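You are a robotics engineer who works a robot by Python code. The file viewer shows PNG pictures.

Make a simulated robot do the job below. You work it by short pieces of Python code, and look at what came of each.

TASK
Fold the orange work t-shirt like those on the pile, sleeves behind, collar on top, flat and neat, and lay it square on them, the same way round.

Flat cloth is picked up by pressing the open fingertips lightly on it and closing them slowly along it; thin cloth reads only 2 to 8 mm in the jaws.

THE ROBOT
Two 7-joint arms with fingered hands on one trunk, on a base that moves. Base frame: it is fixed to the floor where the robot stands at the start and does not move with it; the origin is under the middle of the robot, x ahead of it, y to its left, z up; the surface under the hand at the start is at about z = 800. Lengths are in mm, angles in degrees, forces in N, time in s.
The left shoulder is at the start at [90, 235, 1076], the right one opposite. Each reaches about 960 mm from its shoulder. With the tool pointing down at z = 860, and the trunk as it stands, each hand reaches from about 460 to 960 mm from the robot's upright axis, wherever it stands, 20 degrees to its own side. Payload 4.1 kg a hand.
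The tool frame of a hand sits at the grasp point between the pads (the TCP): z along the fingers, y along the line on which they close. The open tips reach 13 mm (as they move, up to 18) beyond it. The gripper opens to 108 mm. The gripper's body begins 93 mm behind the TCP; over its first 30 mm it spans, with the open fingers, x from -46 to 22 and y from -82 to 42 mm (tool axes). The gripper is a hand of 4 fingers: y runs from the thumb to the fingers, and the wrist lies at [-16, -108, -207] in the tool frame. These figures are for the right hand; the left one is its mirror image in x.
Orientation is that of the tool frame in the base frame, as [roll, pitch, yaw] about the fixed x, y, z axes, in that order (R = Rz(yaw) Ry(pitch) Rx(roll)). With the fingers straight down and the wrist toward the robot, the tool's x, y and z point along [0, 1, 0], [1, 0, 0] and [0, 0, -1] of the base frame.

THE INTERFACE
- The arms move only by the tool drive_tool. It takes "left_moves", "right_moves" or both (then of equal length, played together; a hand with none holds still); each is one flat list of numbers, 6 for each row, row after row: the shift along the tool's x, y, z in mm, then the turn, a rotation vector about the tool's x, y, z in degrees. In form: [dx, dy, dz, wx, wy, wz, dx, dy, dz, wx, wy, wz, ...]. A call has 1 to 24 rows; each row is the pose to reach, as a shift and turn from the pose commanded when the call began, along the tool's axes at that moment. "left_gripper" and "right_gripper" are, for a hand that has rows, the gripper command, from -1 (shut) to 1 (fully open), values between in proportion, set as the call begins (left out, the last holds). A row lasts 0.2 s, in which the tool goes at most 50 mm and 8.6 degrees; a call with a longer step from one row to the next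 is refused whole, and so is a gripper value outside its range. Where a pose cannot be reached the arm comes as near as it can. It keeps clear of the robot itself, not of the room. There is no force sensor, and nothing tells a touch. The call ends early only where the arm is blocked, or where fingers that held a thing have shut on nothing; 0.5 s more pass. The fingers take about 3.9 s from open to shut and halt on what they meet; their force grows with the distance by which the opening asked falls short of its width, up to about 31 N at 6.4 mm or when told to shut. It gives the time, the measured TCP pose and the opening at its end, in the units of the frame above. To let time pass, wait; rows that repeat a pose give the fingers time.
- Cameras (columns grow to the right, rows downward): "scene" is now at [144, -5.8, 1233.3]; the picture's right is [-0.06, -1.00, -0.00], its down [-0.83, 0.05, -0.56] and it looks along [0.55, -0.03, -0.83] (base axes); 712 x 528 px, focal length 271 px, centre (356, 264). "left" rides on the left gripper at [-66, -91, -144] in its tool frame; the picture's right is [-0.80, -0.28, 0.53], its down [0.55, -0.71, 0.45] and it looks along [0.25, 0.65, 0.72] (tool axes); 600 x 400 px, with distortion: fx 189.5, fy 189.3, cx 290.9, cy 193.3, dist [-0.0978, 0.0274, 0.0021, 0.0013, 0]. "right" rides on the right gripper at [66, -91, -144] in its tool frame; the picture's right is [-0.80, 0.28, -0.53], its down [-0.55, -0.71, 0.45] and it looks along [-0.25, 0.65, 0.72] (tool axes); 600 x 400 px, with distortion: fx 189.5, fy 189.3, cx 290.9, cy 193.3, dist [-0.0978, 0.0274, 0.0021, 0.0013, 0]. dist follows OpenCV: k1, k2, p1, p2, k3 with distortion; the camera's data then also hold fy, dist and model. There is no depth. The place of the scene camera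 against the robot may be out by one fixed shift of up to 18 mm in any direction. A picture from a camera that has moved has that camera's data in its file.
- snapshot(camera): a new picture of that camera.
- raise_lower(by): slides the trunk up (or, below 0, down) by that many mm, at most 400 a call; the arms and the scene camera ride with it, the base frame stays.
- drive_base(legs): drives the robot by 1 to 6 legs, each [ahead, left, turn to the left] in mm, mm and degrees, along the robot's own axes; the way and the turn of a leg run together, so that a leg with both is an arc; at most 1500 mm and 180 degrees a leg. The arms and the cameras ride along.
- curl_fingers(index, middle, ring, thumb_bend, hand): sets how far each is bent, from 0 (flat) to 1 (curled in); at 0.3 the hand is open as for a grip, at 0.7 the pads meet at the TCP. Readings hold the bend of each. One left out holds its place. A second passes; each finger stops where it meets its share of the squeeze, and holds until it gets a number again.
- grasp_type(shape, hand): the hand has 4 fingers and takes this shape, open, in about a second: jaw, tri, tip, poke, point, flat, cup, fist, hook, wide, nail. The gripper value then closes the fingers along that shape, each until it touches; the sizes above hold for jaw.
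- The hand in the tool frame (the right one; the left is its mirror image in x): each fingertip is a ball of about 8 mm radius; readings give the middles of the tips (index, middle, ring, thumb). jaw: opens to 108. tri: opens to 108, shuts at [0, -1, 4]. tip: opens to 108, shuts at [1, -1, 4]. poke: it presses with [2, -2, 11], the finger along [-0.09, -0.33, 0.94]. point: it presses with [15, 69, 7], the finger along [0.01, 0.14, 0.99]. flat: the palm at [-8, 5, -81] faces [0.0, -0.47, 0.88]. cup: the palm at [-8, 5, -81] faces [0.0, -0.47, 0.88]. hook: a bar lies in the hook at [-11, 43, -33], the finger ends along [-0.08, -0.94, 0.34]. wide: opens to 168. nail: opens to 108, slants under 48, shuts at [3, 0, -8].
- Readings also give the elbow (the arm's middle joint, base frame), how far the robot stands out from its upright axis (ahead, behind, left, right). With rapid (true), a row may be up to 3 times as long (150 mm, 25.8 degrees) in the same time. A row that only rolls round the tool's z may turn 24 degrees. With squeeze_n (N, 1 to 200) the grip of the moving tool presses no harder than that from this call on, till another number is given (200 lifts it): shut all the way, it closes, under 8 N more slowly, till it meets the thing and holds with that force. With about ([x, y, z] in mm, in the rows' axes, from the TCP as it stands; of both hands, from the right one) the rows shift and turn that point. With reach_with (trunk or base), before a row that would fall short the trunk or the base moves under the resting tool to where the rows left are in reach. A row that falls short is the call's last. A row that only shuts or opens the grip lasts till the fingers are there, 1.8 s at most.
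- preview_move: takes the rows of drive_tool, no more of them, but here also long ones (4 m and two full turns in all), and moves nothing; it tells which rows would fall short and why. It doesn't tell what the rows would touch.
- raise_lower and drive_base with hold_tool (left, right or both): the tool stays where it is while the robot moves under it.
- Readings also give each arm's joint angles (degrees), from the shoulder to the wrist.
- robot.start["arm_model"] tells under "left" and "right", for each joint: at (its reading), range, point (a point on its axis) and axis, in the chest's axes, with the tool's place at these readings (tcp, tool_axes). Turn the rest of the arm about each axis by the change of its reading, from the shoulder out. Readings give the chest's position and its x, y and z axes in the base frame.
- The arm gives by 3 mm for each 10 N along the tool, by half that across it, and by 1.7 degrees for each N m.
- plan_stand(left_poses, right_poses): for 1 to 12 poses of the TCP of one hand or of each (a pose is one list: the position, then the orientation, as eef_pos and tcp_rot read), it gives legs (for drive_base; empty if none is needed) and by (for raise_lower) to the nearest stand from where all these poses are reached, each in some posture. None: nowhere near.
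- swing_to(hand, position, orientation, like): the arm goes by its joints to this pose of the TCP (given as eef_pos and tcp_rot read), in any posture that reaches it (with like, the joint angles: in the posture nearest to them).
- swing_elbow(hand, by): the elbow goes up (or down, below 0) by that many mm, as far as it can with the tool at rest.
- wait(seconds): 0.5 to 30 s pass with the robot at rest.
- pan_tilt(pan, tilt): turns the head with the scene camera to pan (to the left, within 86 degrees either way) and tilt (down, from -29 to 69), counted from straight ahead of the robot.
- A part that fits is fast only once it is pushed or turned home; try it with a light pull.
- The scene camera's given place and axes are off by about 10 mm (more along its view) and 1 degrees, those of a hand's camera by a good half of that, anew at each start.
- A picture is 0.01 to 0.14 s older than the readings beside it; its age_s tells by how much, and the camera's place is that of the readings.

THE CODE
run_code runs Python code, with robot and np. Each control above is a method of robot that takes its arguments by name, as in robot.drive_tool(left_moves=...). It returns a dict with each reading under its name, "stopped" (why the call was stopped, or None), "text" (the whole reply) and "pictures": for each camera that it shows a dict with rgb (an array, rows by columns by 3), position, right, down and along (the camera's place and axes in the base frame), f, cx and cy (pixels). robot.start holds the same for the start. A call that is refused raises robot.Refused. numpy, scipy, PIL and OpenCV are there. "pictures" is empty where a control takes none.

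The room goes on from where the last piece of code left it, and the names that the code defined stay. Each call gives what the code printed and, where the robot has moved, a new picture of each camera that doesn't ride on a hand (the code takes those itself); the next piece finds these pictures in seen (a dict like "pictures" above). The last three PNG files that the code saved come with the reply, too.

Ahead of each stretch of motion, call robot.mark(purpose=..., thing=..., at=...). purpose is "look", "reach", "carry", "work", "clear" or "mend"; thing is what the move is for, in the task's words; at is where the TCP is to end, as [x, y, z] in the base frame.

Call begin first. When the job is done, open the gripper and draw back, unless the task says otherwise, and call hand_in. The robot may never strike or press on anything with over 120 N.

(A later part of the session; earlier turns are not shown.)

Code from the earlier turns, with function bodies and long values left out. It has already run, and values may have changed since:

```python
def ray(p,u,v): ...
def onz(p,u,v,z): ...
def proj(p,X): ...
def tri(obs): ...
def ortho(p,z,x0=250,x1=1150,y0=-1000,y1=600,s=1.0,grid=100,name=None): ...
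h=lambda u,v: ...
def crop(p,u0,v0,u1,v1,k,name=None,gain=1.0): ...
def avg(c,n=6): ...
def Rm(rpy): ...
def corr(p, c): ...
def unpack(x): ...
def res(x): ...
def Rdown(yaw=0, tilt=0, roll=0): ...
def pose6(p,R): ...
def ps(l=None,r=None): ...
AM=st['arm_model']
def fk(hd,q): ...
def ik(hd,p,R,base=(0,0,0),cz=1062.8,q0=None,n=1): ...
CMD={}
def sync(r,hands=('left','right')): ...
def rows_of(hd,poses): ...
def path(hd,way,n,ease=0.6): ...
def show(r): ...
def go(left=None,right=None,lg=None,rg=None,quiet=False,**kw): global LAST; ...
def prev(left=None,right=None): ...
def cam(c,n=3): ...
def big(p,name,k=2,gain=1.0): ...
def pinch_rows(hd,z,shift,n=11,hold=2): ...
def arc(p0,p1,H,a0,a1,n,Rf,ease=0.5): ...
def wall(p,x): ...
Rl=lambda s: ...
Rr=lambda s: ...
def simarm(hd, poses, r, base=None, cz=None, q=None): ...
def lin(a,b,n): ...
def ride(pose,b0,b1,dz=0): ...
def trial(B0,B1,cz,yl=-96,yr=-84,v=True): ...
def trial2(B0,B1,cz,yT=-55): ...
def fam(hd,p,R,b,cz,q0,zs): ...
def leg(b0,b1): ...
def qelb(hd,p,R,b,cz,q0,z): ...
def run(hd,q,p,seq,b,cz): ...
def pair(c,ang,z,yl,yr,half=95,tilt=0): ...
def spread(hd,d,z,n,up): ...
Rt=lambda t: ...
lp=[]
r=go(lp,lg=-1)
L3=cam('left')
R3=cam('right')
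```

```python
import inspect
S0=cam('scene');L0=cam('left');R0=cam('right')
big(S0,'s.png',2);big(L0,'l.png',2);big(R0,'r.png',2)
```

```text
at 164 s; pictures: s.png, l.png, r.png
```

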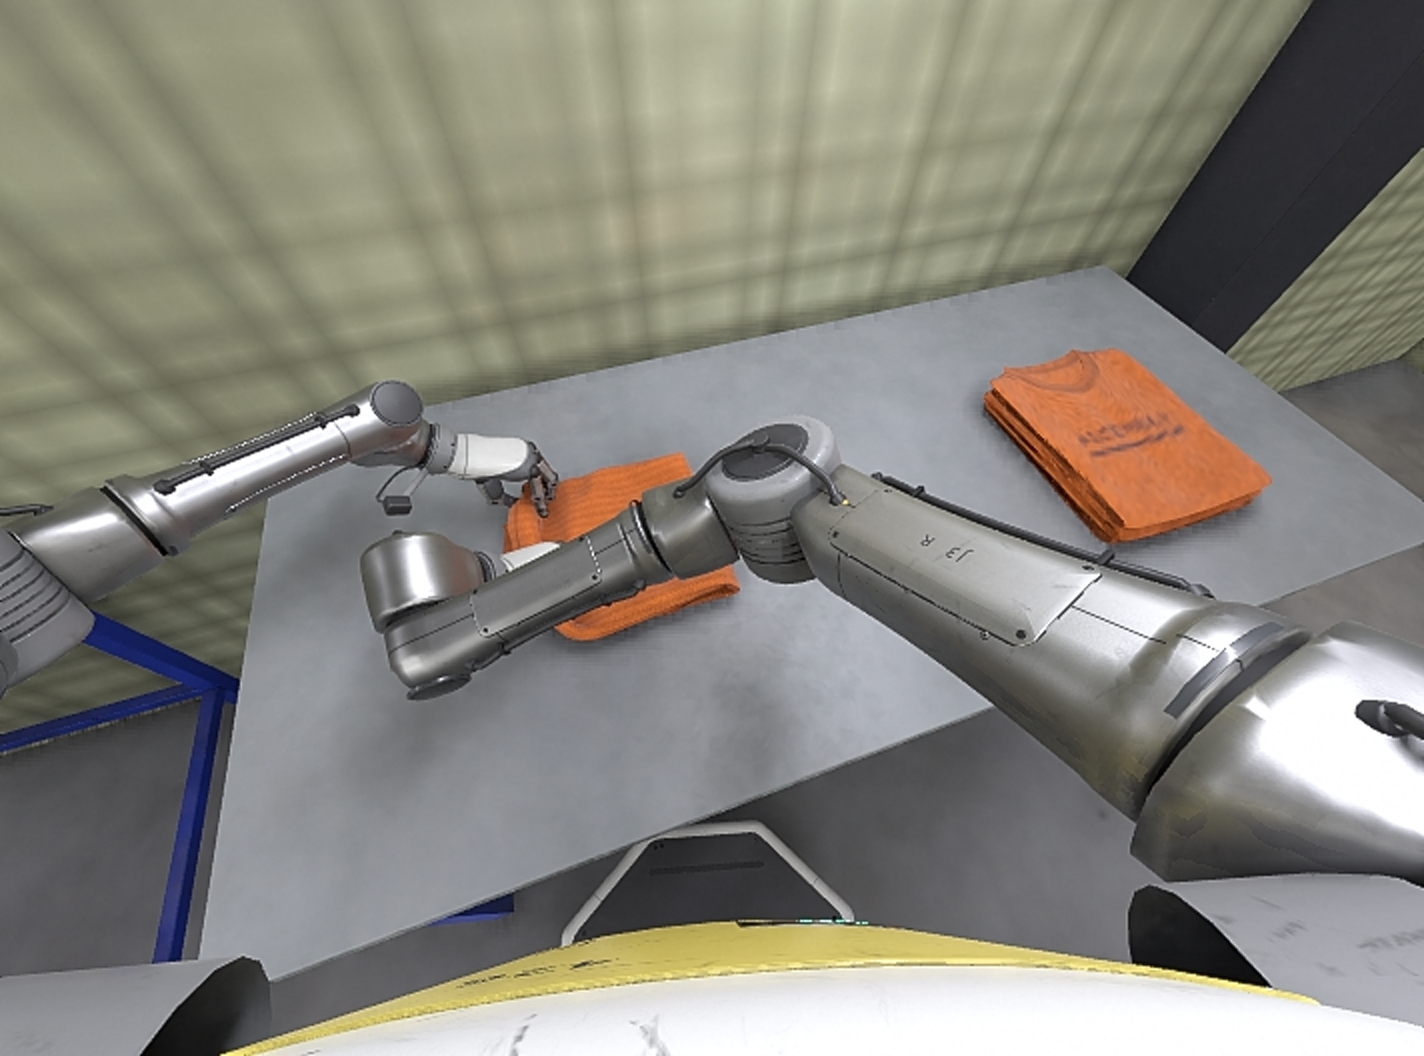

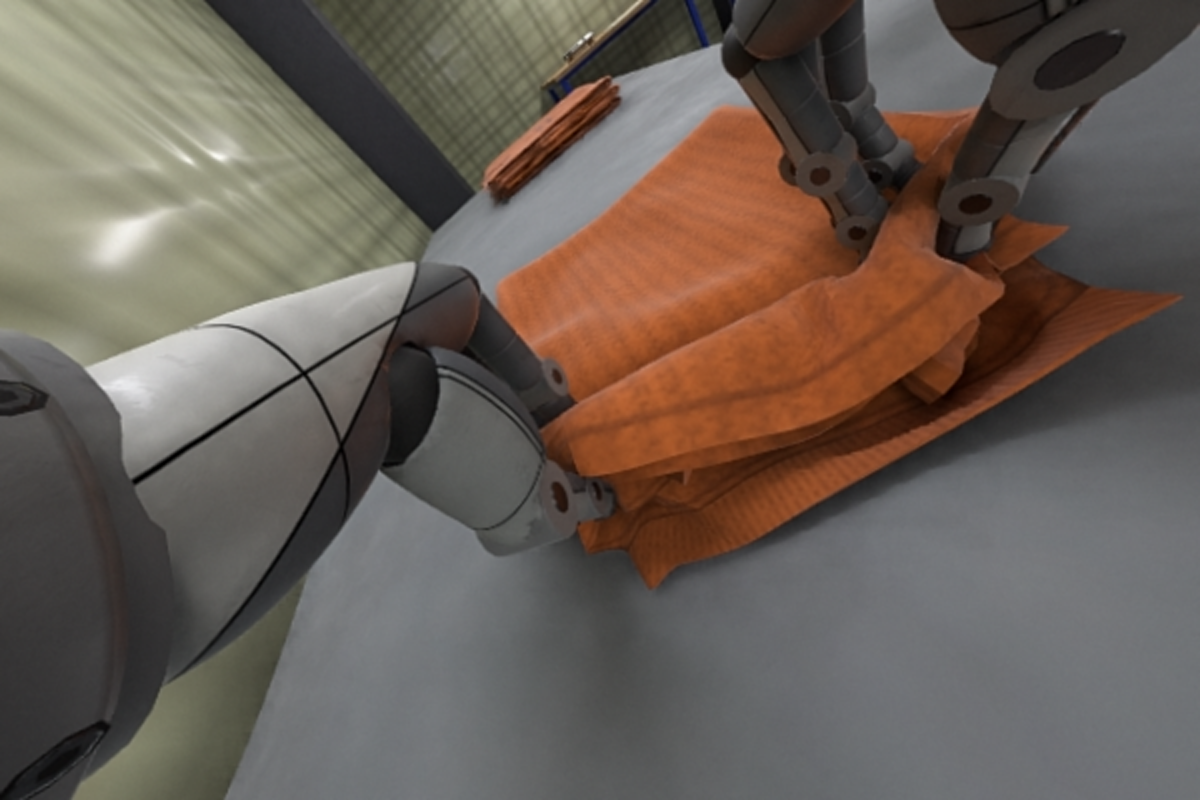

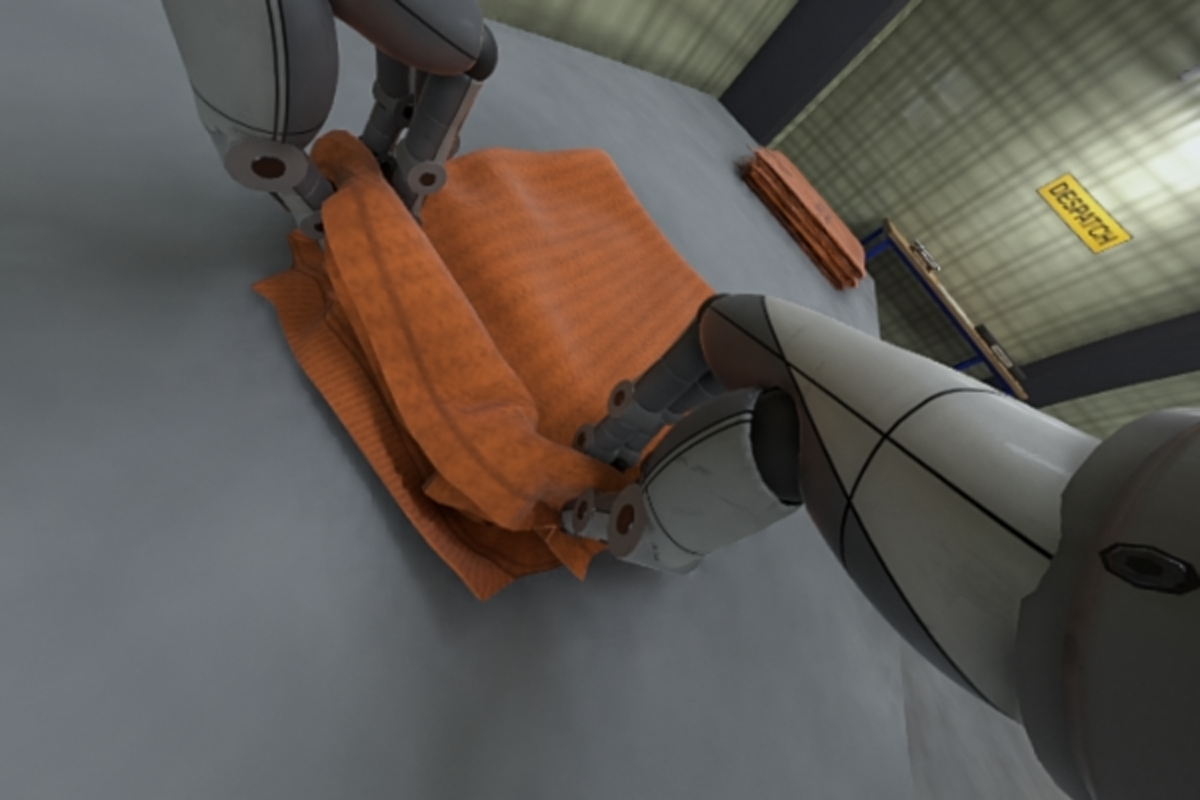

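```python
pl,Rl=CMD['left'];pr,Rr=CMD['right']
zs=[834,852,872,890,902]
dy=[0,0,-2,-5,-8]
dx=[0,0,1,2,3]
LP=[(np.array([pl[0]+a,pl[1]+b,z]),Rl) for z,a,b in zip(zs,dx,dy)]
RP=[(np.array([pr[0]-0*a,pr[1]+b,z]),Rr) for z,a,b in zip(zs,dx,dy)]
t=prev(LP,RP)
if 'every row is in reach' in t:
    robot.mark(purpose='carry',thing='orange work t-shirt',at=[float(v) for v in LP[-1][0]])
    r=go(LP,RP)
    L1=cam('left');R1=cam('right');S1=cam('scene')
    big(L1,'l.png',2);big(R1,'r.png',2);crop(S1,200,180,420,350,5,'s.png')
```

```text
every row is in reach
left fingertips at the last pose, as now bent (base frame): [[772.0, 169.0, 897.0], [793.0, 167.0, 899.0], [808.0, 169.0, 901.0], [782.0, 190.0, 895.0]]
right fingertips at the last pose, as now bent (base frame): [[623.0, 170.0, 898.0], [608.0, 162.0, 897.0], [590.0, 155.0, 901.0], [606.0, 186.0, 898.0]]
t 165.1 stopped None base [109.9, 114.5, -14.1] chest [113.4, 120.0, 1285.4]
left [780.1 172.9 901.6] err [-1.3 -0.1 -0.4] [-0.  0. -0.] open 0.0 bend [0.7, 0.71, 0.71, 0.63] q [50.0, 58.6, -59.5, 93.5, 110.7, -45.4, -53.5] elbow [552.0, 537.0, 1186.0]
    tips tool [[-9.2, 2.8, 4.0], [12.3, 3.3, 4.2], [26.3, 2.7, 1.0], [-0.1, -18.2, 2.6]] base [[770.8, 169.7, 898.2], [792.3, 168.4, 898.1], [806.3, 169.1, 901.1], [780.6, 190.3, 895.6]]
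right [614.3 168.9 901.9] err [-0.2 -0.2 -0.1] [ 0.2 -0.2 -0.3] open 0.0 bend [0.7, 0.71, 0.71, 0.64] q [83.4, -4.8, -95.0, 89.5, 68.3, -107.4, 166.8] elbow [507.0, -65.0, 1213.0]
    tips tool [[8.7, 1.8, 4.2], [-8.2, 2.8, 5.3], [-28.0, 3.2, 1.9], [-1.7, -20.0, 4.2]] base [[623.0, 170.6, 897.7], [607.8, 163.2, 896.6], [589.7, 155.1, 899.8], [605.0, 186.7, 897.7]]
at 167 s; pictures: scene, l.png, r.png, s.png
```

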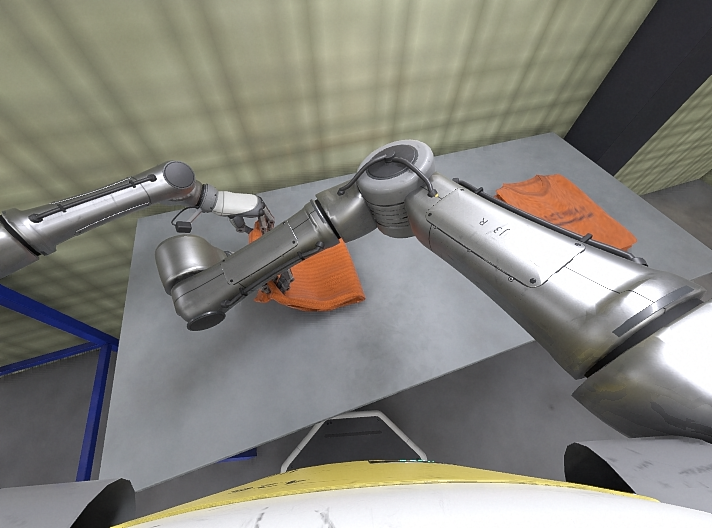

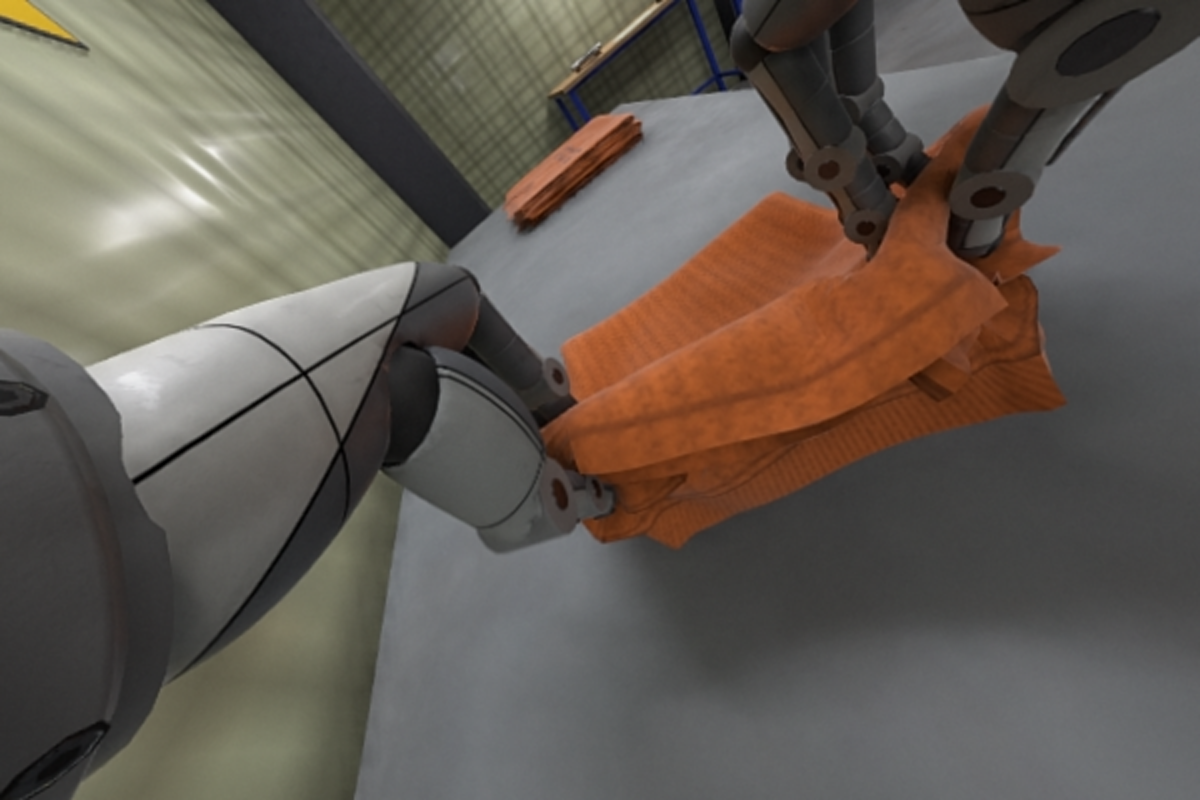

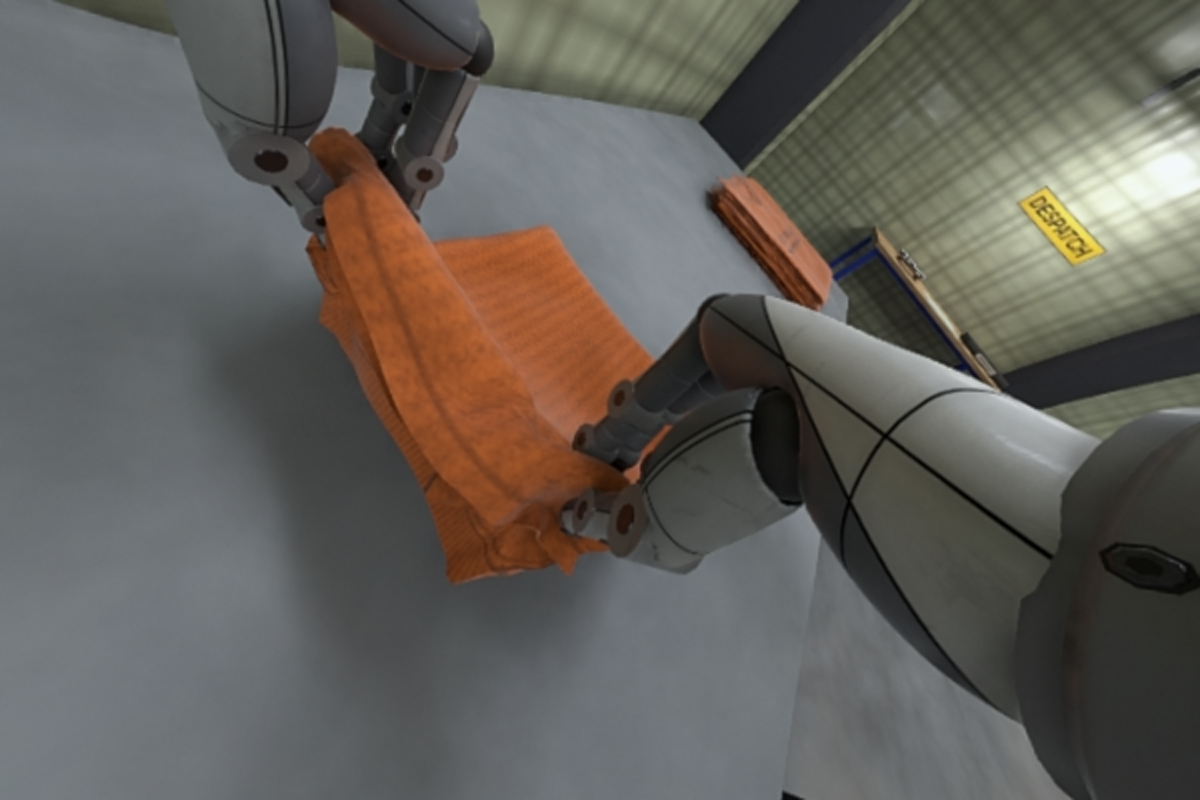

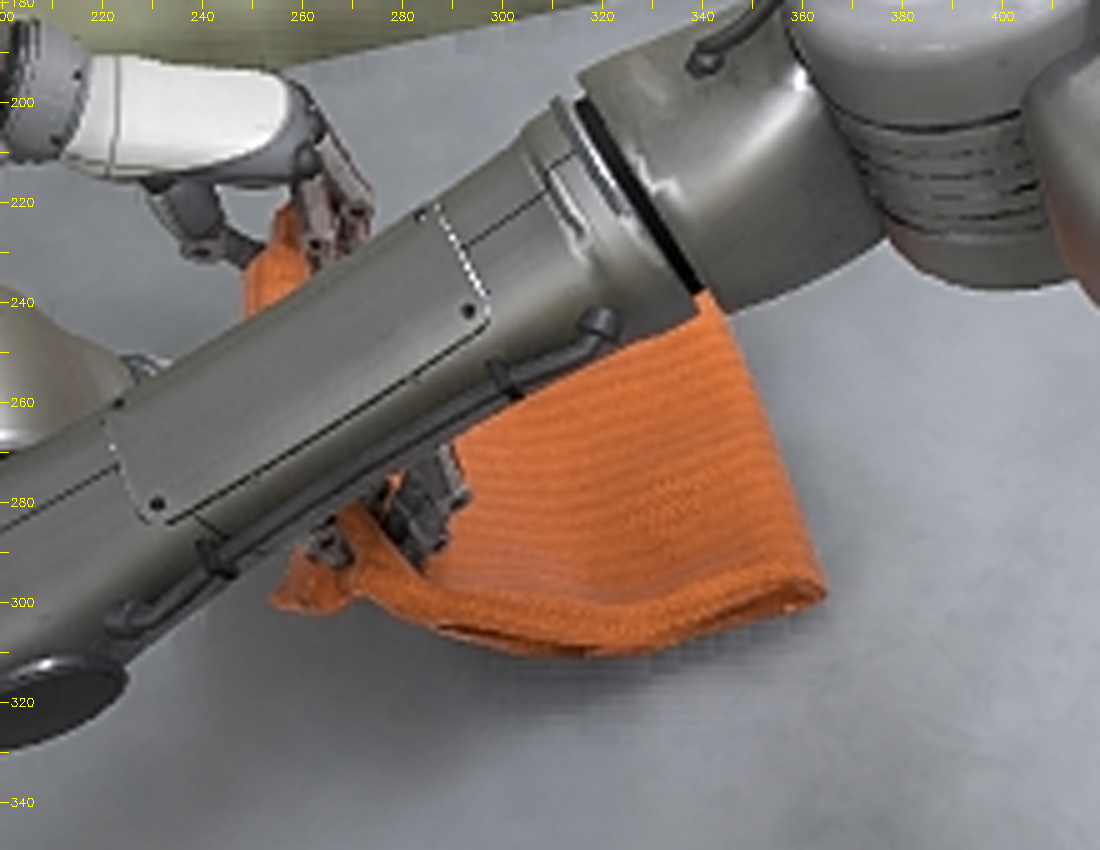

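```python
print(tri([(L1,*h(678,547)),(R1,*h(320,320))]))
print(tri([(L1,*h(1066,405)),(R1,*h(450,583))]))
print(tri([(L1,*h(1060,247)),(R1,*h(570,574))]))
print(tri([(L1,*h(1005,303)),(R1,*h(497,526))]))
print(tri([(L1,*h(582,474)),(R1,*h(325,205))]))
print(AM['right']['range'],AM['left']['range'])
print(r['text'])
b=r['robot x, y, heading'];cz=r['chest position'][2]
for hd in ['left','right']:
    q=np.array(r[hd+'_joint angles']);p=CMD[hd]
    P1=pair((695,125),1,950,-92,-68,86,0);P1['left']=(P1['left'][0],Rdown(-91,11))
    q,p=run(hd,q,p,[('950',P1[hd])],b,cz)
    p=(p[0]+[0,0,147],p[1])
    seq=[]
    for c,a,z,yl,yr,tl in [((685,90),10,1160,-92,-68,8),((665,40),42,1200,-92,-72,4),((620,-13),76,1205,-92,-80,0)]:
        P=pair(c,a,z,yl,yr,88);P['left']=(P['left'][0],Rdown(a+yl,tl));seq.append((str(a),P[hd]))
    q,p=run(hd,q,p,seq,b,cz+147)
```

```text
(array([773. , 199.9, 834.8]), [1.8, 1.8])
(array([616.5, 232.6, 848. ]), [2.3, 2.3])
(array([586.1, 199.5, 882.2]), [1.9, 1.9])
(array([626.8, 218.1, 899.6]), [1.8, 1.8])
(array([773.4, 198.6, 917.7]), [0.3, 0.3])
[[-66.0, 170.0], [-23.0, 147.0], [-147.0, 147.0], [2.0, 144.0], [-164.0, 164.0], [-115.0, 115.0], [-172.0, 172.0]] [[-66.0, 170.0], [-23.0, 147.0], [-147.0, 147.0], [2.0, 144.0], [-164.0, 164.0], [-115.0, 115.0], [-172.0, 172.0]]
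t: 165.1
left_eef_pos: [780.1, 172.9, 901.6]
left_tcp_rot: [169.0, 0.0, -2.0]
left_opening: 0.0
left_shape: jaw
left_bend: [0.7, 0.71, 0.71, 0.63]
left_fingertips: [[-9.2, 2.8, 4.0], [12.3, 3.3, 4.2], [26.3, 2.7, 1.0], [-0.1, -18.2, 2.6]]
left_joint angles: [50.0, 58.6, -59.5, 93.5, 110.7, -45.4, -53.5]
left_elbow: [552.0, 537.0, 1186.0]
right_eef_pos: [614.3, 168.9, 901.9]
right_tcp_rot: [-179.9, -0.3, 22.7]
right_opening: 0.0
right_shape: jaw
right_bend: [0.7, 0.71, 0.71, 0.64]
right_fingertips: [[8.7, 1.8, 4.2], [-8.2, 2.8, 5.3], [-28.0, 3.2, 1.9], [-1.7, -20.0, 4.2]]
right_joint angles: [83.4, -4.8, -95.0, 89.5, 68.3, -107.4, 166.8]
right_elbow: [507.0, -65.0, 1213.0]
left joints allow a turn about the tool's z of: [140.0, -20.0]
right joints allow a turn about the tool's z of: [10.0, -230.0]
trunk travel left (down, up): [-793.0, 147.0]
robot x, y, heading: [109.9, 114.5, -14.1]
stands out: [690.0, 290.0, 590.0, 320.0]
chest position: [113.4, 120.0, 1285.4]
chest axes: [[0.9705, -0.2412, -0.0042], [0.2412, 0.9705, -0.0022], [0.0046, 0.0012, 1.0]]
head pan, tilt: [-3.4, 56.1]
   left 950 [ 55.2  57.8 -61.2  96.6 107.4 -44.4 -43.6] 0.0 elb [ 571.1  517.5 1206.7] min 1187 wr [ 799.7  271.9 1132.6]
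   left 10 [ 61.8  61.7 -65.7 107.7  92.5 -40.8 -15.5] 0.0 elb [ 576.5  523.5 1396.7] min 1360 wr [ 768.8  242.2 1349.9]
   left 42 [ 57.3  61.4 -62.2 126.1  49.5 -58.8  46.8] 0.0 elb [ 568.   531.1 1376.5] min 1376 wr [ 664.1  203.1 1398.9]
   left 76 [  59.8   46.7  -65.6  139.    37.6 -101.2   92.1] 0.0 elb [ 600.4  445.9 1336.8] min 1337 wr [ 541.7  117.9 1412. ]
   right 950 [  85.6    3.   -91.5  100.1   71.  -110.8  167.8] 0.0 elb [ 519.5 -114.6 1242.2] min 1216 wr [ 551.7  216.8 1156.9]
   right 10 [  89.4   14.1  -88.5  115.8   71.3 -112.1  162.8] 0.0 elb [ 522.2 -178.7 1436.4] min 1395 wr [ 527.2  157.9 1366.9]
   right 42 [ 90.7  36.4 -93.2 134.4  54.4 -97.8 135. ] 0.0 elb [ 479.6 -311.8 1486.9] min 1443 wr [ 497.7   21.1 1406.9]
   right 76 [ 87.1  57.4 -97.9 139.9  39.2 -73.5 103.9] 0.0 elb [ 390.2 -421.9 1500.8] min 1489 wr [ 489.6 -107.1 1411.9]
at 167 s; pictures: none, as the robot has not moved
```

```python
print('before lift',tri([(L0,*h(655,588)),(R0,*h(252,288))]),tri([(L0,*h(1183,296)),(R0,*h(483,600))]))
b=r['robot x, y, heading'];cz=r['chest position'][2]
def PP(c,a,z,yl,yr,tl=0,tr=0,half=88):
    P=pair(c,a,z,yl,yr,half);return {'left':(P['left'][0],Rdown(a+yl,tl)),'right':(P['right'][0],Rdown(a+yr,tr))}
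WAY=[((690,115),8,1110,-92,-68,9),((668,45),40,1160,-92,-70,5),((630,-16),76,1170,-92,-72,0)]
Q={}
for hd in ['left','right']:
    q=np.array(r[hd+'_joint angles']);p=CMD[hd]
    p=(p[0]+[0,0,147],p[1])
    seq=[(str(w[1]),PP(*w)[hd]) for w in WAY]
    q,p=run(hd,q,p,seq,b,cz+147);Q[hd]=(q,p)
for bx in (-50,0,50):
    b1=[bx,-715,0];print('base',b1)
    for hd in ['left','right']:
        q,p=Q[hd];p=ride(p,b,b1);print('   at',p[0])
        seq=[(str(x),PP((x,-715),90,z,-92,-72,tl,tl)[hd]) for x,z,tl in [(500,1130,0),(520,1080,0),(640,1000,0),(715,890,0),(850,885,0)]]
        run(hd,q,p,seq,b1,cz+147)
```

```text
before lift (array([775.8, 236.6, 792.6]), [1.8, 1.8]) (array([612.9, 247.5, 821.6]), [2.4, 2.4])
   left 8 [ 56.8  60.8 -65.  103.2  97.1 -39.1 -27.2] 0.0 elb [ 567.9  529.2 1370.3] min 1337 wr [ 778.7  267.5 1297.5]
   left 40 [ 50.5  58.9 -60.  123.3  45.8 -56.   41.6] 0.0 elb [ 556.2  532.7 1337.6] min 1338 wr [ 670.7  210.8 1356.7]
   left 76 [  52.    42.7  -62.9  134.9   30.2 -101.2   85.7] 0.0 elb [ 581.1  441.5 1283.6] min 1284 wr [ 551.7  114.9 1377. ]
   right 8 [  86.8    7.8  -92.6  107.9   68.6 -109.4  164.2] 0.0 elb [ 522.1 -143.6 1404.9] min 1365 wr [ 534.6  188.3 1316.9]
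   right 40 [ 90.1  33.3 -99.4 132.   50.2 -94.7 138.2] 0.0 elb [ 488.1 -296.9 1474. ] min 1414 wr [ 498.7   28.4 1366.9]
   right 76 [  88.6   57.3 -107.   135.6   31.7  -61.5  100.7] 0.0 elb [ 390.1 -421.3 1504.4] min 1478 wr [ 501.9 -125.2 1376.9]
base [-50, -715, 0]
   at [ 486.1 -626.9 1170. ]
   left 500 [ 49.3  42.1 -65.9 129.9  25.4 -95.6  84.3] 0.0 elb [ 317.1 -282.4 1266.8] min 1267 wr [ 392.4 -606.9 1337. ]
   left 520 [ 46.7  40.8 -68.9 122.4  20.8 -88.4  82.9] 0.0 elb [ 307.3 -285.9 1248.1] min 1248 wr [ 412.4 -606.9 1287. ]
   left 640 [ 49.7  33.1 -70.4  92.1  22.3 -67.6  75.2] 0.0 elb [ 330.1 -335.3 1239.1] min 1239 wr [ 532.4 -606.9 1207. ]
   left 715 [ 51.3  18.6 -74.6  54.4  24.1 -44.3  69.2] 0.0 elb [ 341.3 -429.1 1212.9] min 1213 wr [ 607.4 -606.9 1097. ]
   left 850 [  67.2    3.2 -146.    18.8   79.6   -9.8   85. ] 58.2 elb [ 367.9 -535.3 1255.3] min 1218 wr [ 668.7 -592.7 1099. ]
   at [ 486.4 -802.9 1170. ]
   right 500 [  84.    54.7 -108.1  130.6   27.1  -59.6  101. ] 0.0 elb [  359.5 -1161.1  1473.7] min 1474 wr [ 402.1 -852.  1336.9]
   right 520 [  79.    51.3 -108.9  122.9   22.5  -56.2  101. ] 0.0 elb [  365.8 -1152.3  1436.7] min 1437 wr [ 422.1 -852.  1286.9]
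   right 640 [  74.8   40.4 -109.3   92.7   27.4  -38.3   93.1] 0.0 elb [  388.5 -1098.1  1385.7] min 1386 wr [ 542.1 -852.  1206.9]
   right 715 [  67.    23.2 -113.4   55.8   36.3  -19.7   84. ] 0.0 elb [  388.  -1008.3  1296.3] min 1296 wr [ 617.1 -852.  1096.9]
   right 850 [  67.6    4.2 -146.    19.8   88.5   -2.2   63.8] 60.4 elb [ 370.9 -899.9 1258.9] min 1259 wr [ 671.8 -855.8 1098.2]
base [0, -715, 0]
   at [ 536.1 -626.9 1170. ]
   left 500 [  47.1   42.1  -68.4  137.7   22.3 -101.5   88.2] 0.0 elb [ 356.7 -278.8 1254.6] min 1255 wr [ 392.4 -606.9 1337. ]
   left 520 [ 44.2  41.6 -71.5 130.2  17.2 -93.7  86.7] 0.0 elb [ 343.9 -277.8 1238.1] min 1238 wr [ 412.4 -606.9 1287. ]
   left 640 [ 46.7  36.  -72.1 101.9  18.7 -72.5  79.8] 0.0 elb [ 363.1 -313.3 1231.8] min 1232 wr [ 532.4 -606.9 1207. ]
   left 715 [ 47.1  24.4 -75.4  69.4  17.8 -51.3  76. ] 0.0 elb [ 372.4 -385.2 1202.2] min 1202 wr [ 607.4 -606.9 1097. ]
   left 850 [  67.7    2.4 -141.7   20.8   89.1  -13.9   72.1] 21.0 elb [ 418.3 -543.5 1258.6] min 1206 wr [ 713.9 -601.2 1092.6]
   at [ 536.4 -802.9 1170. ]
   right 500 [  82.4   55.3 -109.3  138.4   22.5  -66.4  105.3] 0.0 elb [  405.9 -1167.2  1465.1] min 1465 wr [ 402.1 -852.  1336.9]
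   right 520 [  77.4   52.2 -110.5  130.7   17.7  -62.8  105.1] 0.0 elb [  410.2 -1160.4  1429.1] min 1429 wr [ 422.1 -852.  1286.9]
   right 640 [  73.5   43.4 -109.9  102.2   21.   -44.3   98.6] 0.0 elb [  428.9 -1118.6  1385.3] min 1385 wr [ 542.1 -852.  1206.9]
   right 715 [  65.2   29.5 -110.5   69.7   22.6  -27.5   93.7] 0.0 elb [  429.8 -1050.8  1299.9] min 1300 wr [ 617.1 -852.  1096.9]
   right 850 [  65.8    5.7 -115.9   20.9   89.4  -12.8   33.9] 23.8 elb [ 420.8 -899.  1259. ] min 1259 wr [ 718.7 -853.2 1093. ]
base [50, -715, 0]
   at [ 586.1 -626.9 1170. ]
   left 500 [  33.1   32.   -60.1  143.    10.8 -114.    75.9] 0.6 elb [ 350.9 -317.8 1164.4] min 1164 wr [ 392.8 -606.8 1336.6]
   left 520 [  30.2   33.7  -62.6  135.6    7.  -103.8   75.2] 0.0 elb [ 331.9 -304.4 1157.9] min 1158 wr [ 412.4 -606.9 1287. ]
   left 640 [ 34.1  31.8 -61.  109.3  10.3 -81.3  70.9] 0.0 elb [ 356.4 -320.  1167.6] min 1160 wr [ 532.4 -606.9 1207. ]
   left 715 [ 36.3  24.  -63.9  79.8   8.9 -59.6  69.5] 0.0 elb [ 371.2 -371.2 1155.7] min 1156 wr [ 607.4 -606.9 1097. ]
   left 850 [ 53.2   9.2 -65.8  35.3  27.1 -37.7  55.8] 0.0 elb [ 445.5 -492.6 1213.7] min 1161 wr [ 742.3 -607.  1092. ]
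   at [ 586.4 -802.9 1170. ]
   right 500 [ 109.    42.6 -143.6  143.     6.8  -58.9  140.9] 0.1 elb [  481.8 -1059.   1592.9] min 1474 wr [ 402.2 -852.  1336.9]
   right 520 [ 102.2   39.8 -143.4  135.3    3.6  -57.9  141.5] 0.0 elb [  497.8 -1054.7  1547.1] min 1547 wr [ 422.1 -851.9 1286.9]
   right 640 [  93.4   35.4 -140.5  107.7    3.8  -39.6  139. ] 0.0 elb [  511.3 -1043.8  1484. ] min 1484 wr [ 542.1 -851.9 1206.9]
   right 715 [  78.4   27.  -136.8   77.6    1.6  -25.8  137.5] 0.0 elb [  509.1 -1020.3  1369.6] min 1370 wr [ 617.1 -851.9 1096.9]
   right 850 [  72.6   11.7 -146.    37.5   45.5    0.   105.9] 0.4 elb [ 494.4 -938.7 1300.5] min 1300 wr [ 751.5 -852.1 1091.8]
at 167 s; pictures: none, as the robot has not moved
```

```python
robot.mark(purpose='carry',thing='orange work t-shirt',at=[780,173,1048])
r=robot.raise_lower(by=145)
sync(r);show(r)
LP=path('left',[PP(*w)['left'] for w in WAY],20,0.5);RP=path('right',[PP(*w)['right'] for w in WAY],20,0.5)
print([round(float(np.linalg.norm(a[0]-b_[0]))) for a,b_ in zip(LP,RP)])
t=prev(LP,RP)
L1=cam('left');R1=cam('right');S1=cam('scene')
big(L1,'l.png',2);big(R1,'r.png',2)
```

```text
t 169.2 stopped None base [109.9, 114.5, -14.1] chest [114.6, 120.3, 1430.9]
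left [ 781.6  173.2 1045.5] err [0. 0. 0.] [0. 0. 0.] open 0.0 bend [0.7, 0.71, 0.71, 0.64] q [49.9, 58.5, -59.5, 93.2, 110.8, -45.4, -53.7] elbow [552.0, 537.0, 1331.0]
    tips tool [[-9.2, 2.8, 4.0], [9.5, 3.2, 4.8], [27.0, 2.7, 0.6], [-0.1, -18.2, 2.6]] base [[772.3, 170.0, 1042.1], [791.0, 168.8, 1041.4], [808.5, 169.5, 1045.4], [782.1, 190.6, 1039.5]]
right [ 615.   169.1 1046.5] err [0. 0. 0.] [0. 0. 0.] open 0.0 bend [0.7, 0.7, 0.71, 0.64] q [83.3, -4.9, -95.0, 89.4, 68.2, -107.5, 166.7] elbow [507.0, -64.0, 1358.0]
    tips tool [[8.7, 1.8, 4.2], [-8.2, 2.8, 5.3], [-28.0, 3.2, 1.9], [-1.7, -20.0, 4.2]] base [[623.7, 170.8, 1042.3], [608.5, 163.4, 1041.2], [590.4, 155.4, 1044.5], [605.8, 186.9, 1042.3]]
[168, 170, 172, 173, 174, 174, 172, 171, 169, 170, 171, 172, 172, 172, 173, 173, 174, 174, 175, 176]
every row is in reach
left fingertips at the last pose, as now bent (base frame): [[650.0, 58.0, 1166.0], [657.0, 77.0, 1166.0], [661.0, 94.0, 1170.0], [633.0, 74.0, 1168.0]]
right fingertips at the last pose, as now bent (base frame): [[610.0, -92.0, 1167.0], [613.0, -110.0, 1166.0], [614.0, -129.0, 1170.0], [590.0, -104.0, 1167.0]]
at 173 s; pictures: scene, l.png, r.png
```

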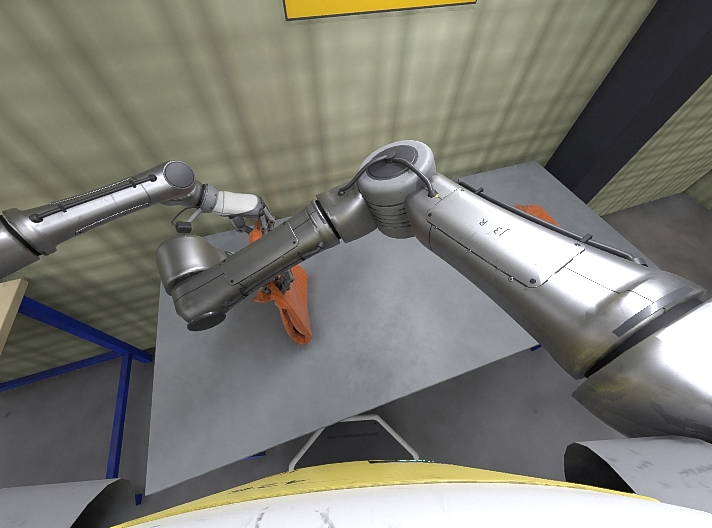

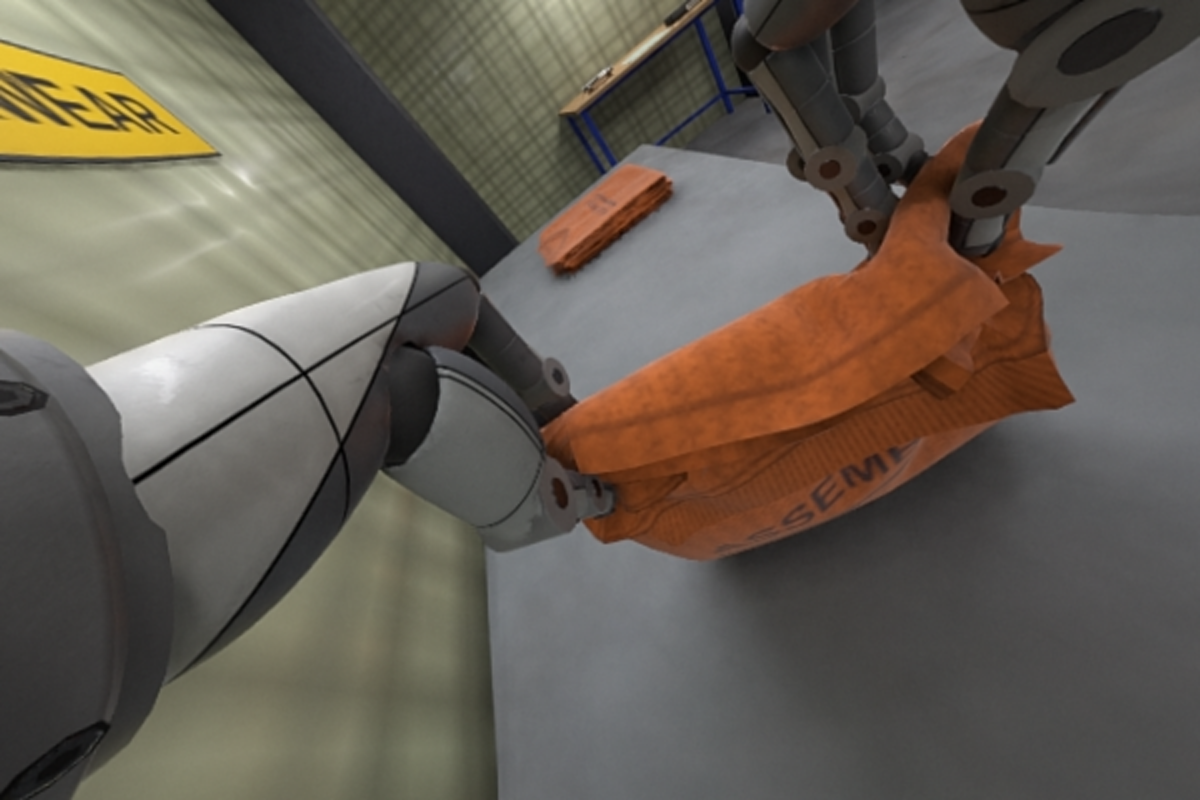

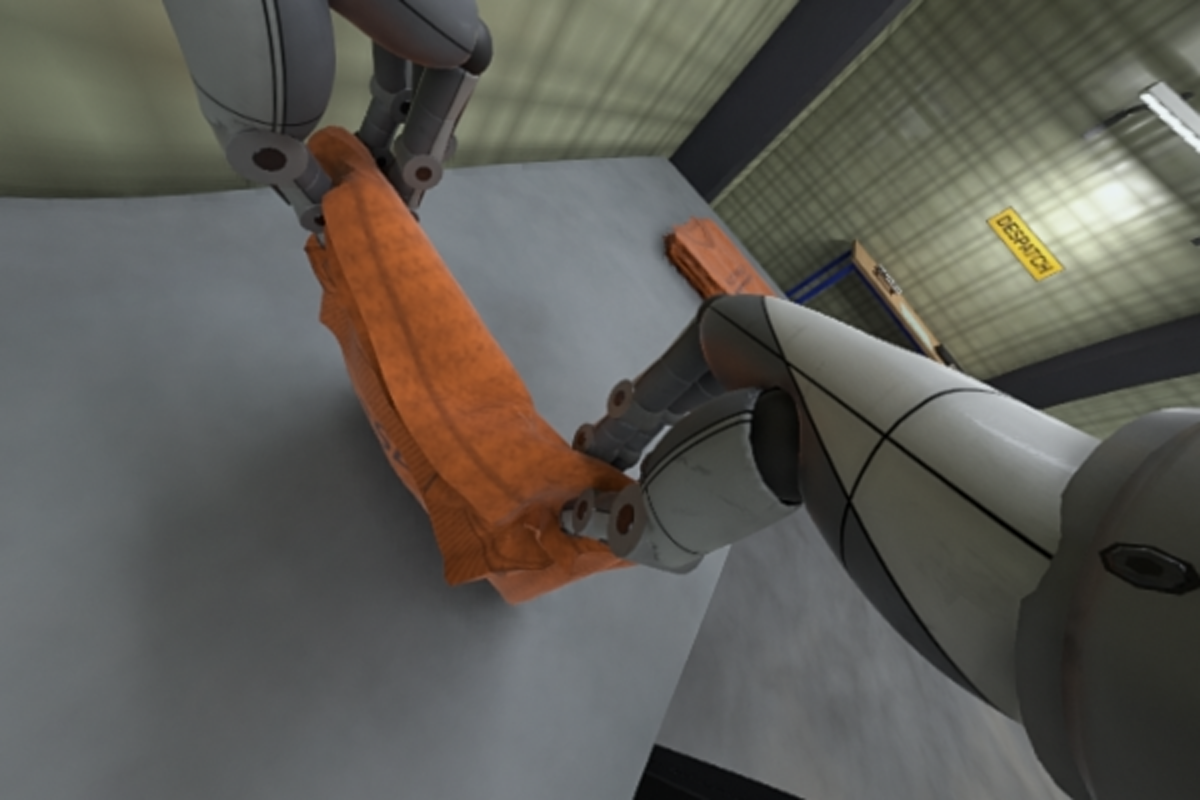

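```python
WAY=[((690,115),8,1110,-92,-68,9,0,85),((668,45),40,1160,-92,-74,5,0,86),((630,-16),76,1170,-92,-82,0,0,86)]
LP=path('left',[PP(*w)['left'] for w in WAY],20,0.5);RP=path('right',[PP(*w)['right'] for w in WAY],20,0.5)
# keep the span even along the way
for i in range(20):
    m=(LP[i][0]+RP[i][0])/2;u=LP[i][0]-RP[i][0];u/=np.linalg.norm(u);hf=(167+5*min(1,(i+1)/8))/2
    LP[i]=(m+hf*u,LP[i][1]);RP[i]=(m-hf*u,RP[i][1])
t=prev(LP,RP)
if 'every row is in reach' in t:
    robot.mark(purpose='carry',thing='orange work t-shirt',at=[float(v) for v in LP[-1][0]])
    r=go(LP,RP)
    L1=cam('left');R1=cam('right');S1=cam('scene')
    big(L1,'l.png',2);big(R1,'r.png',2);big(S1,'s.png',2)
```

```text
every row is in reach
left fingertips at the last pose, as now bent (base frame): [[650.0, 57.0, 1166.0], [656.0, 76.0, 1166.0], [660.0, 92.0, 1170.0], [633.0, 72.0, 1168.0]]
right fingertips at the last pose, as now bent (base frame): [[612.0, -91.0, 1167.0], [612.0, -109.0, 1166.0], [610.0, -128.0, 1170.0], [591.0, -99.0, 1167.0]]
t 177.9 stopped None base [109.9, 114.5, -14.1] chest [113.3, 117.0, 1431.8]
left [ 649.7   66.4 1170.6] err [-1.1 -1.   0.6] [ 0.2 -0.4 -0. ] open 0.0 bend [0.7, 0.71, 0.71, 0.64] q [56.0, 43.6, -66.9, 135.6, 31.3, -100.5, 89.6] elbow [590.0, 442.0, 1303.0]
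    tips tool [[-9.7, 2.2, 4.2], [9.5, 3.2, 4.8], [27.0, 2.7, 0.6], [-0.1, -17.9, 2.6]] base [[649.2, 56.5, 1166.4], [655.4, 74.7, 1165.9], [659.7, 91.6, 1170.2], [632.5, 71.2, 1167.9]]
right [ 609.5 -100.3 1170.9] err [ 0.3 -0.9  0.9] [-0.1  0.4  0.1] open 0.0 bend [0.7, 0.71, 0.71, 0.65] q [92.7, 54.9, -109.8, 136.9, 34.3, -68.0, 112.1] elbow [404.0, -401.0, 1521.0]
    tips tool [[8.7, 1.8, 4.2], [-8.2, 2.8, 5.3], [-28.6, 2.3, -0.2], [-1.4, -17.7, 4.3]] base [[612.2, -91.8, 1166.7], [611.4, -108.7, 1165.6], [608.8, -129.0, 1171.1], [591.7, -99.9, 1166.7]]
at 178 s; pictures: scene, l.png, r.png, s.png
```

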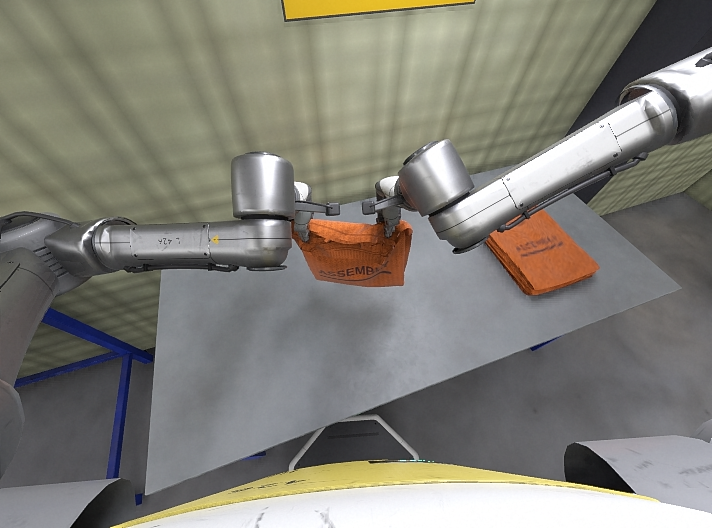

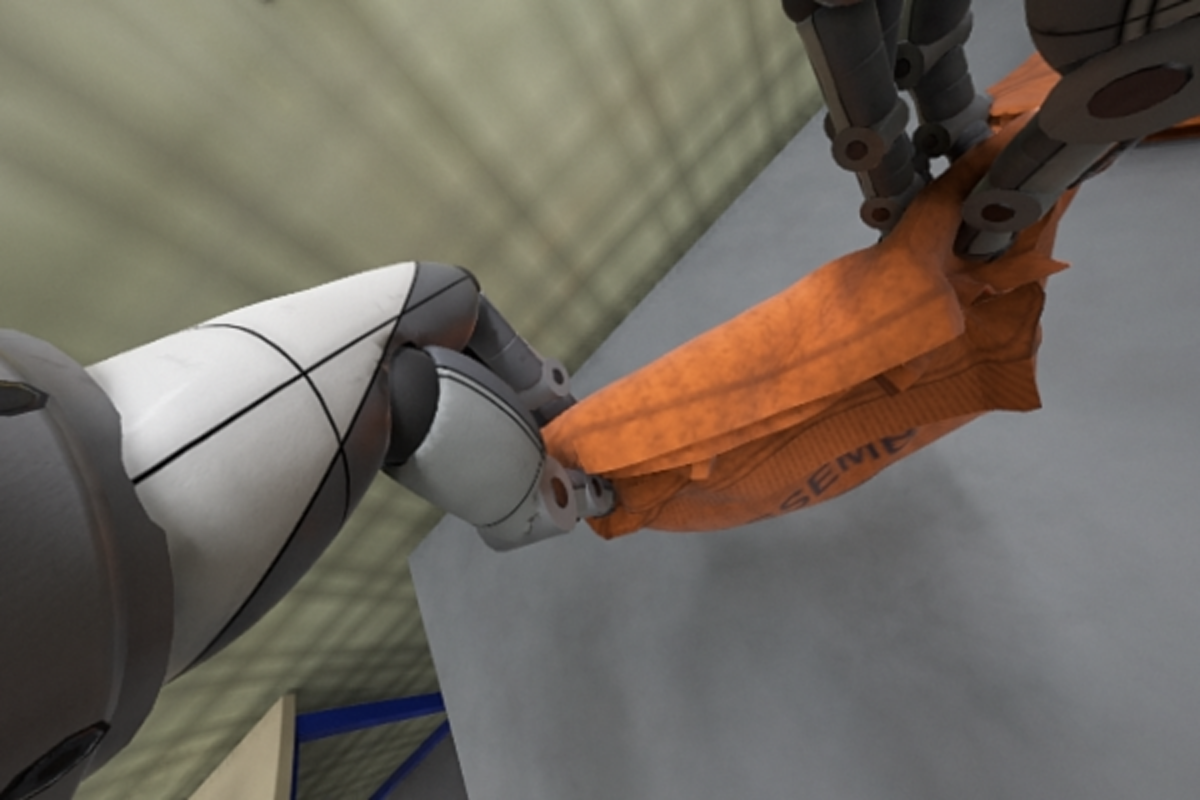

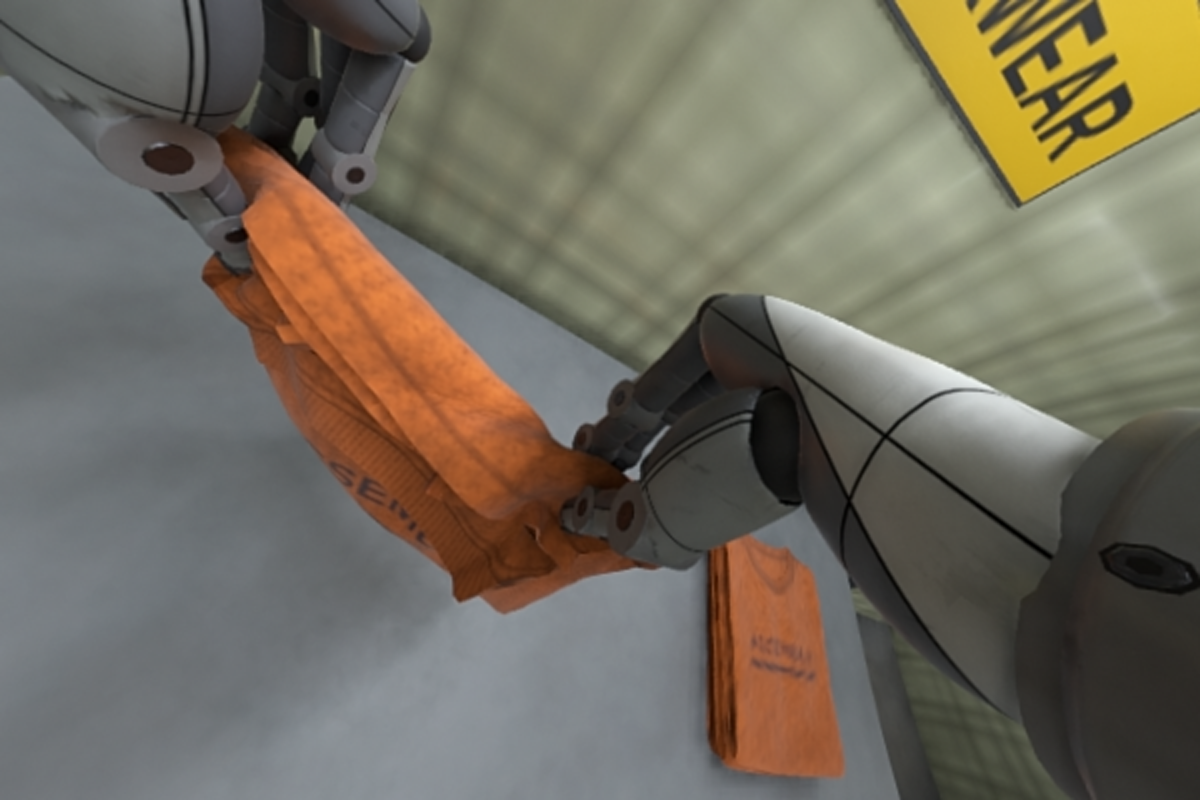

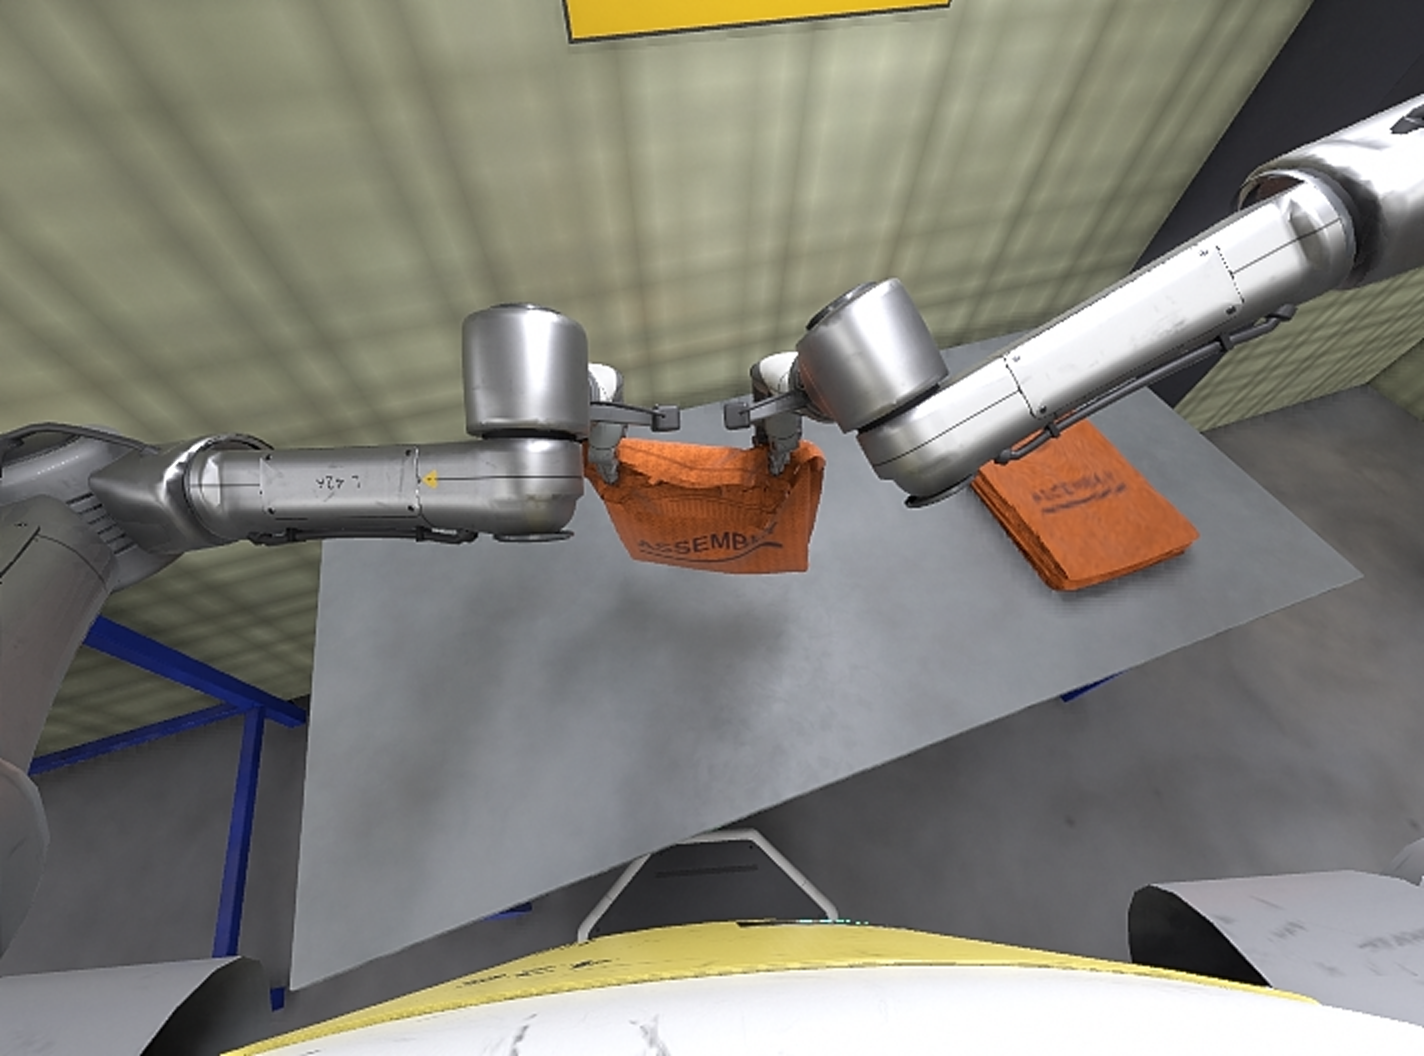

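```python
S1=cam('scene',5)
crop(S1,280,200,430,300,8,'s.png',1.1)
crop(R1,200,230,350,330,8,'r.png',1.4)
crop(L1,280,180,560,290,4,'l.png',1.3)
print(S1['position'])
```

```text
[ 248.4   77.6 1608.6]
at 178 s; pictures: s.png, r.png, l.png
```

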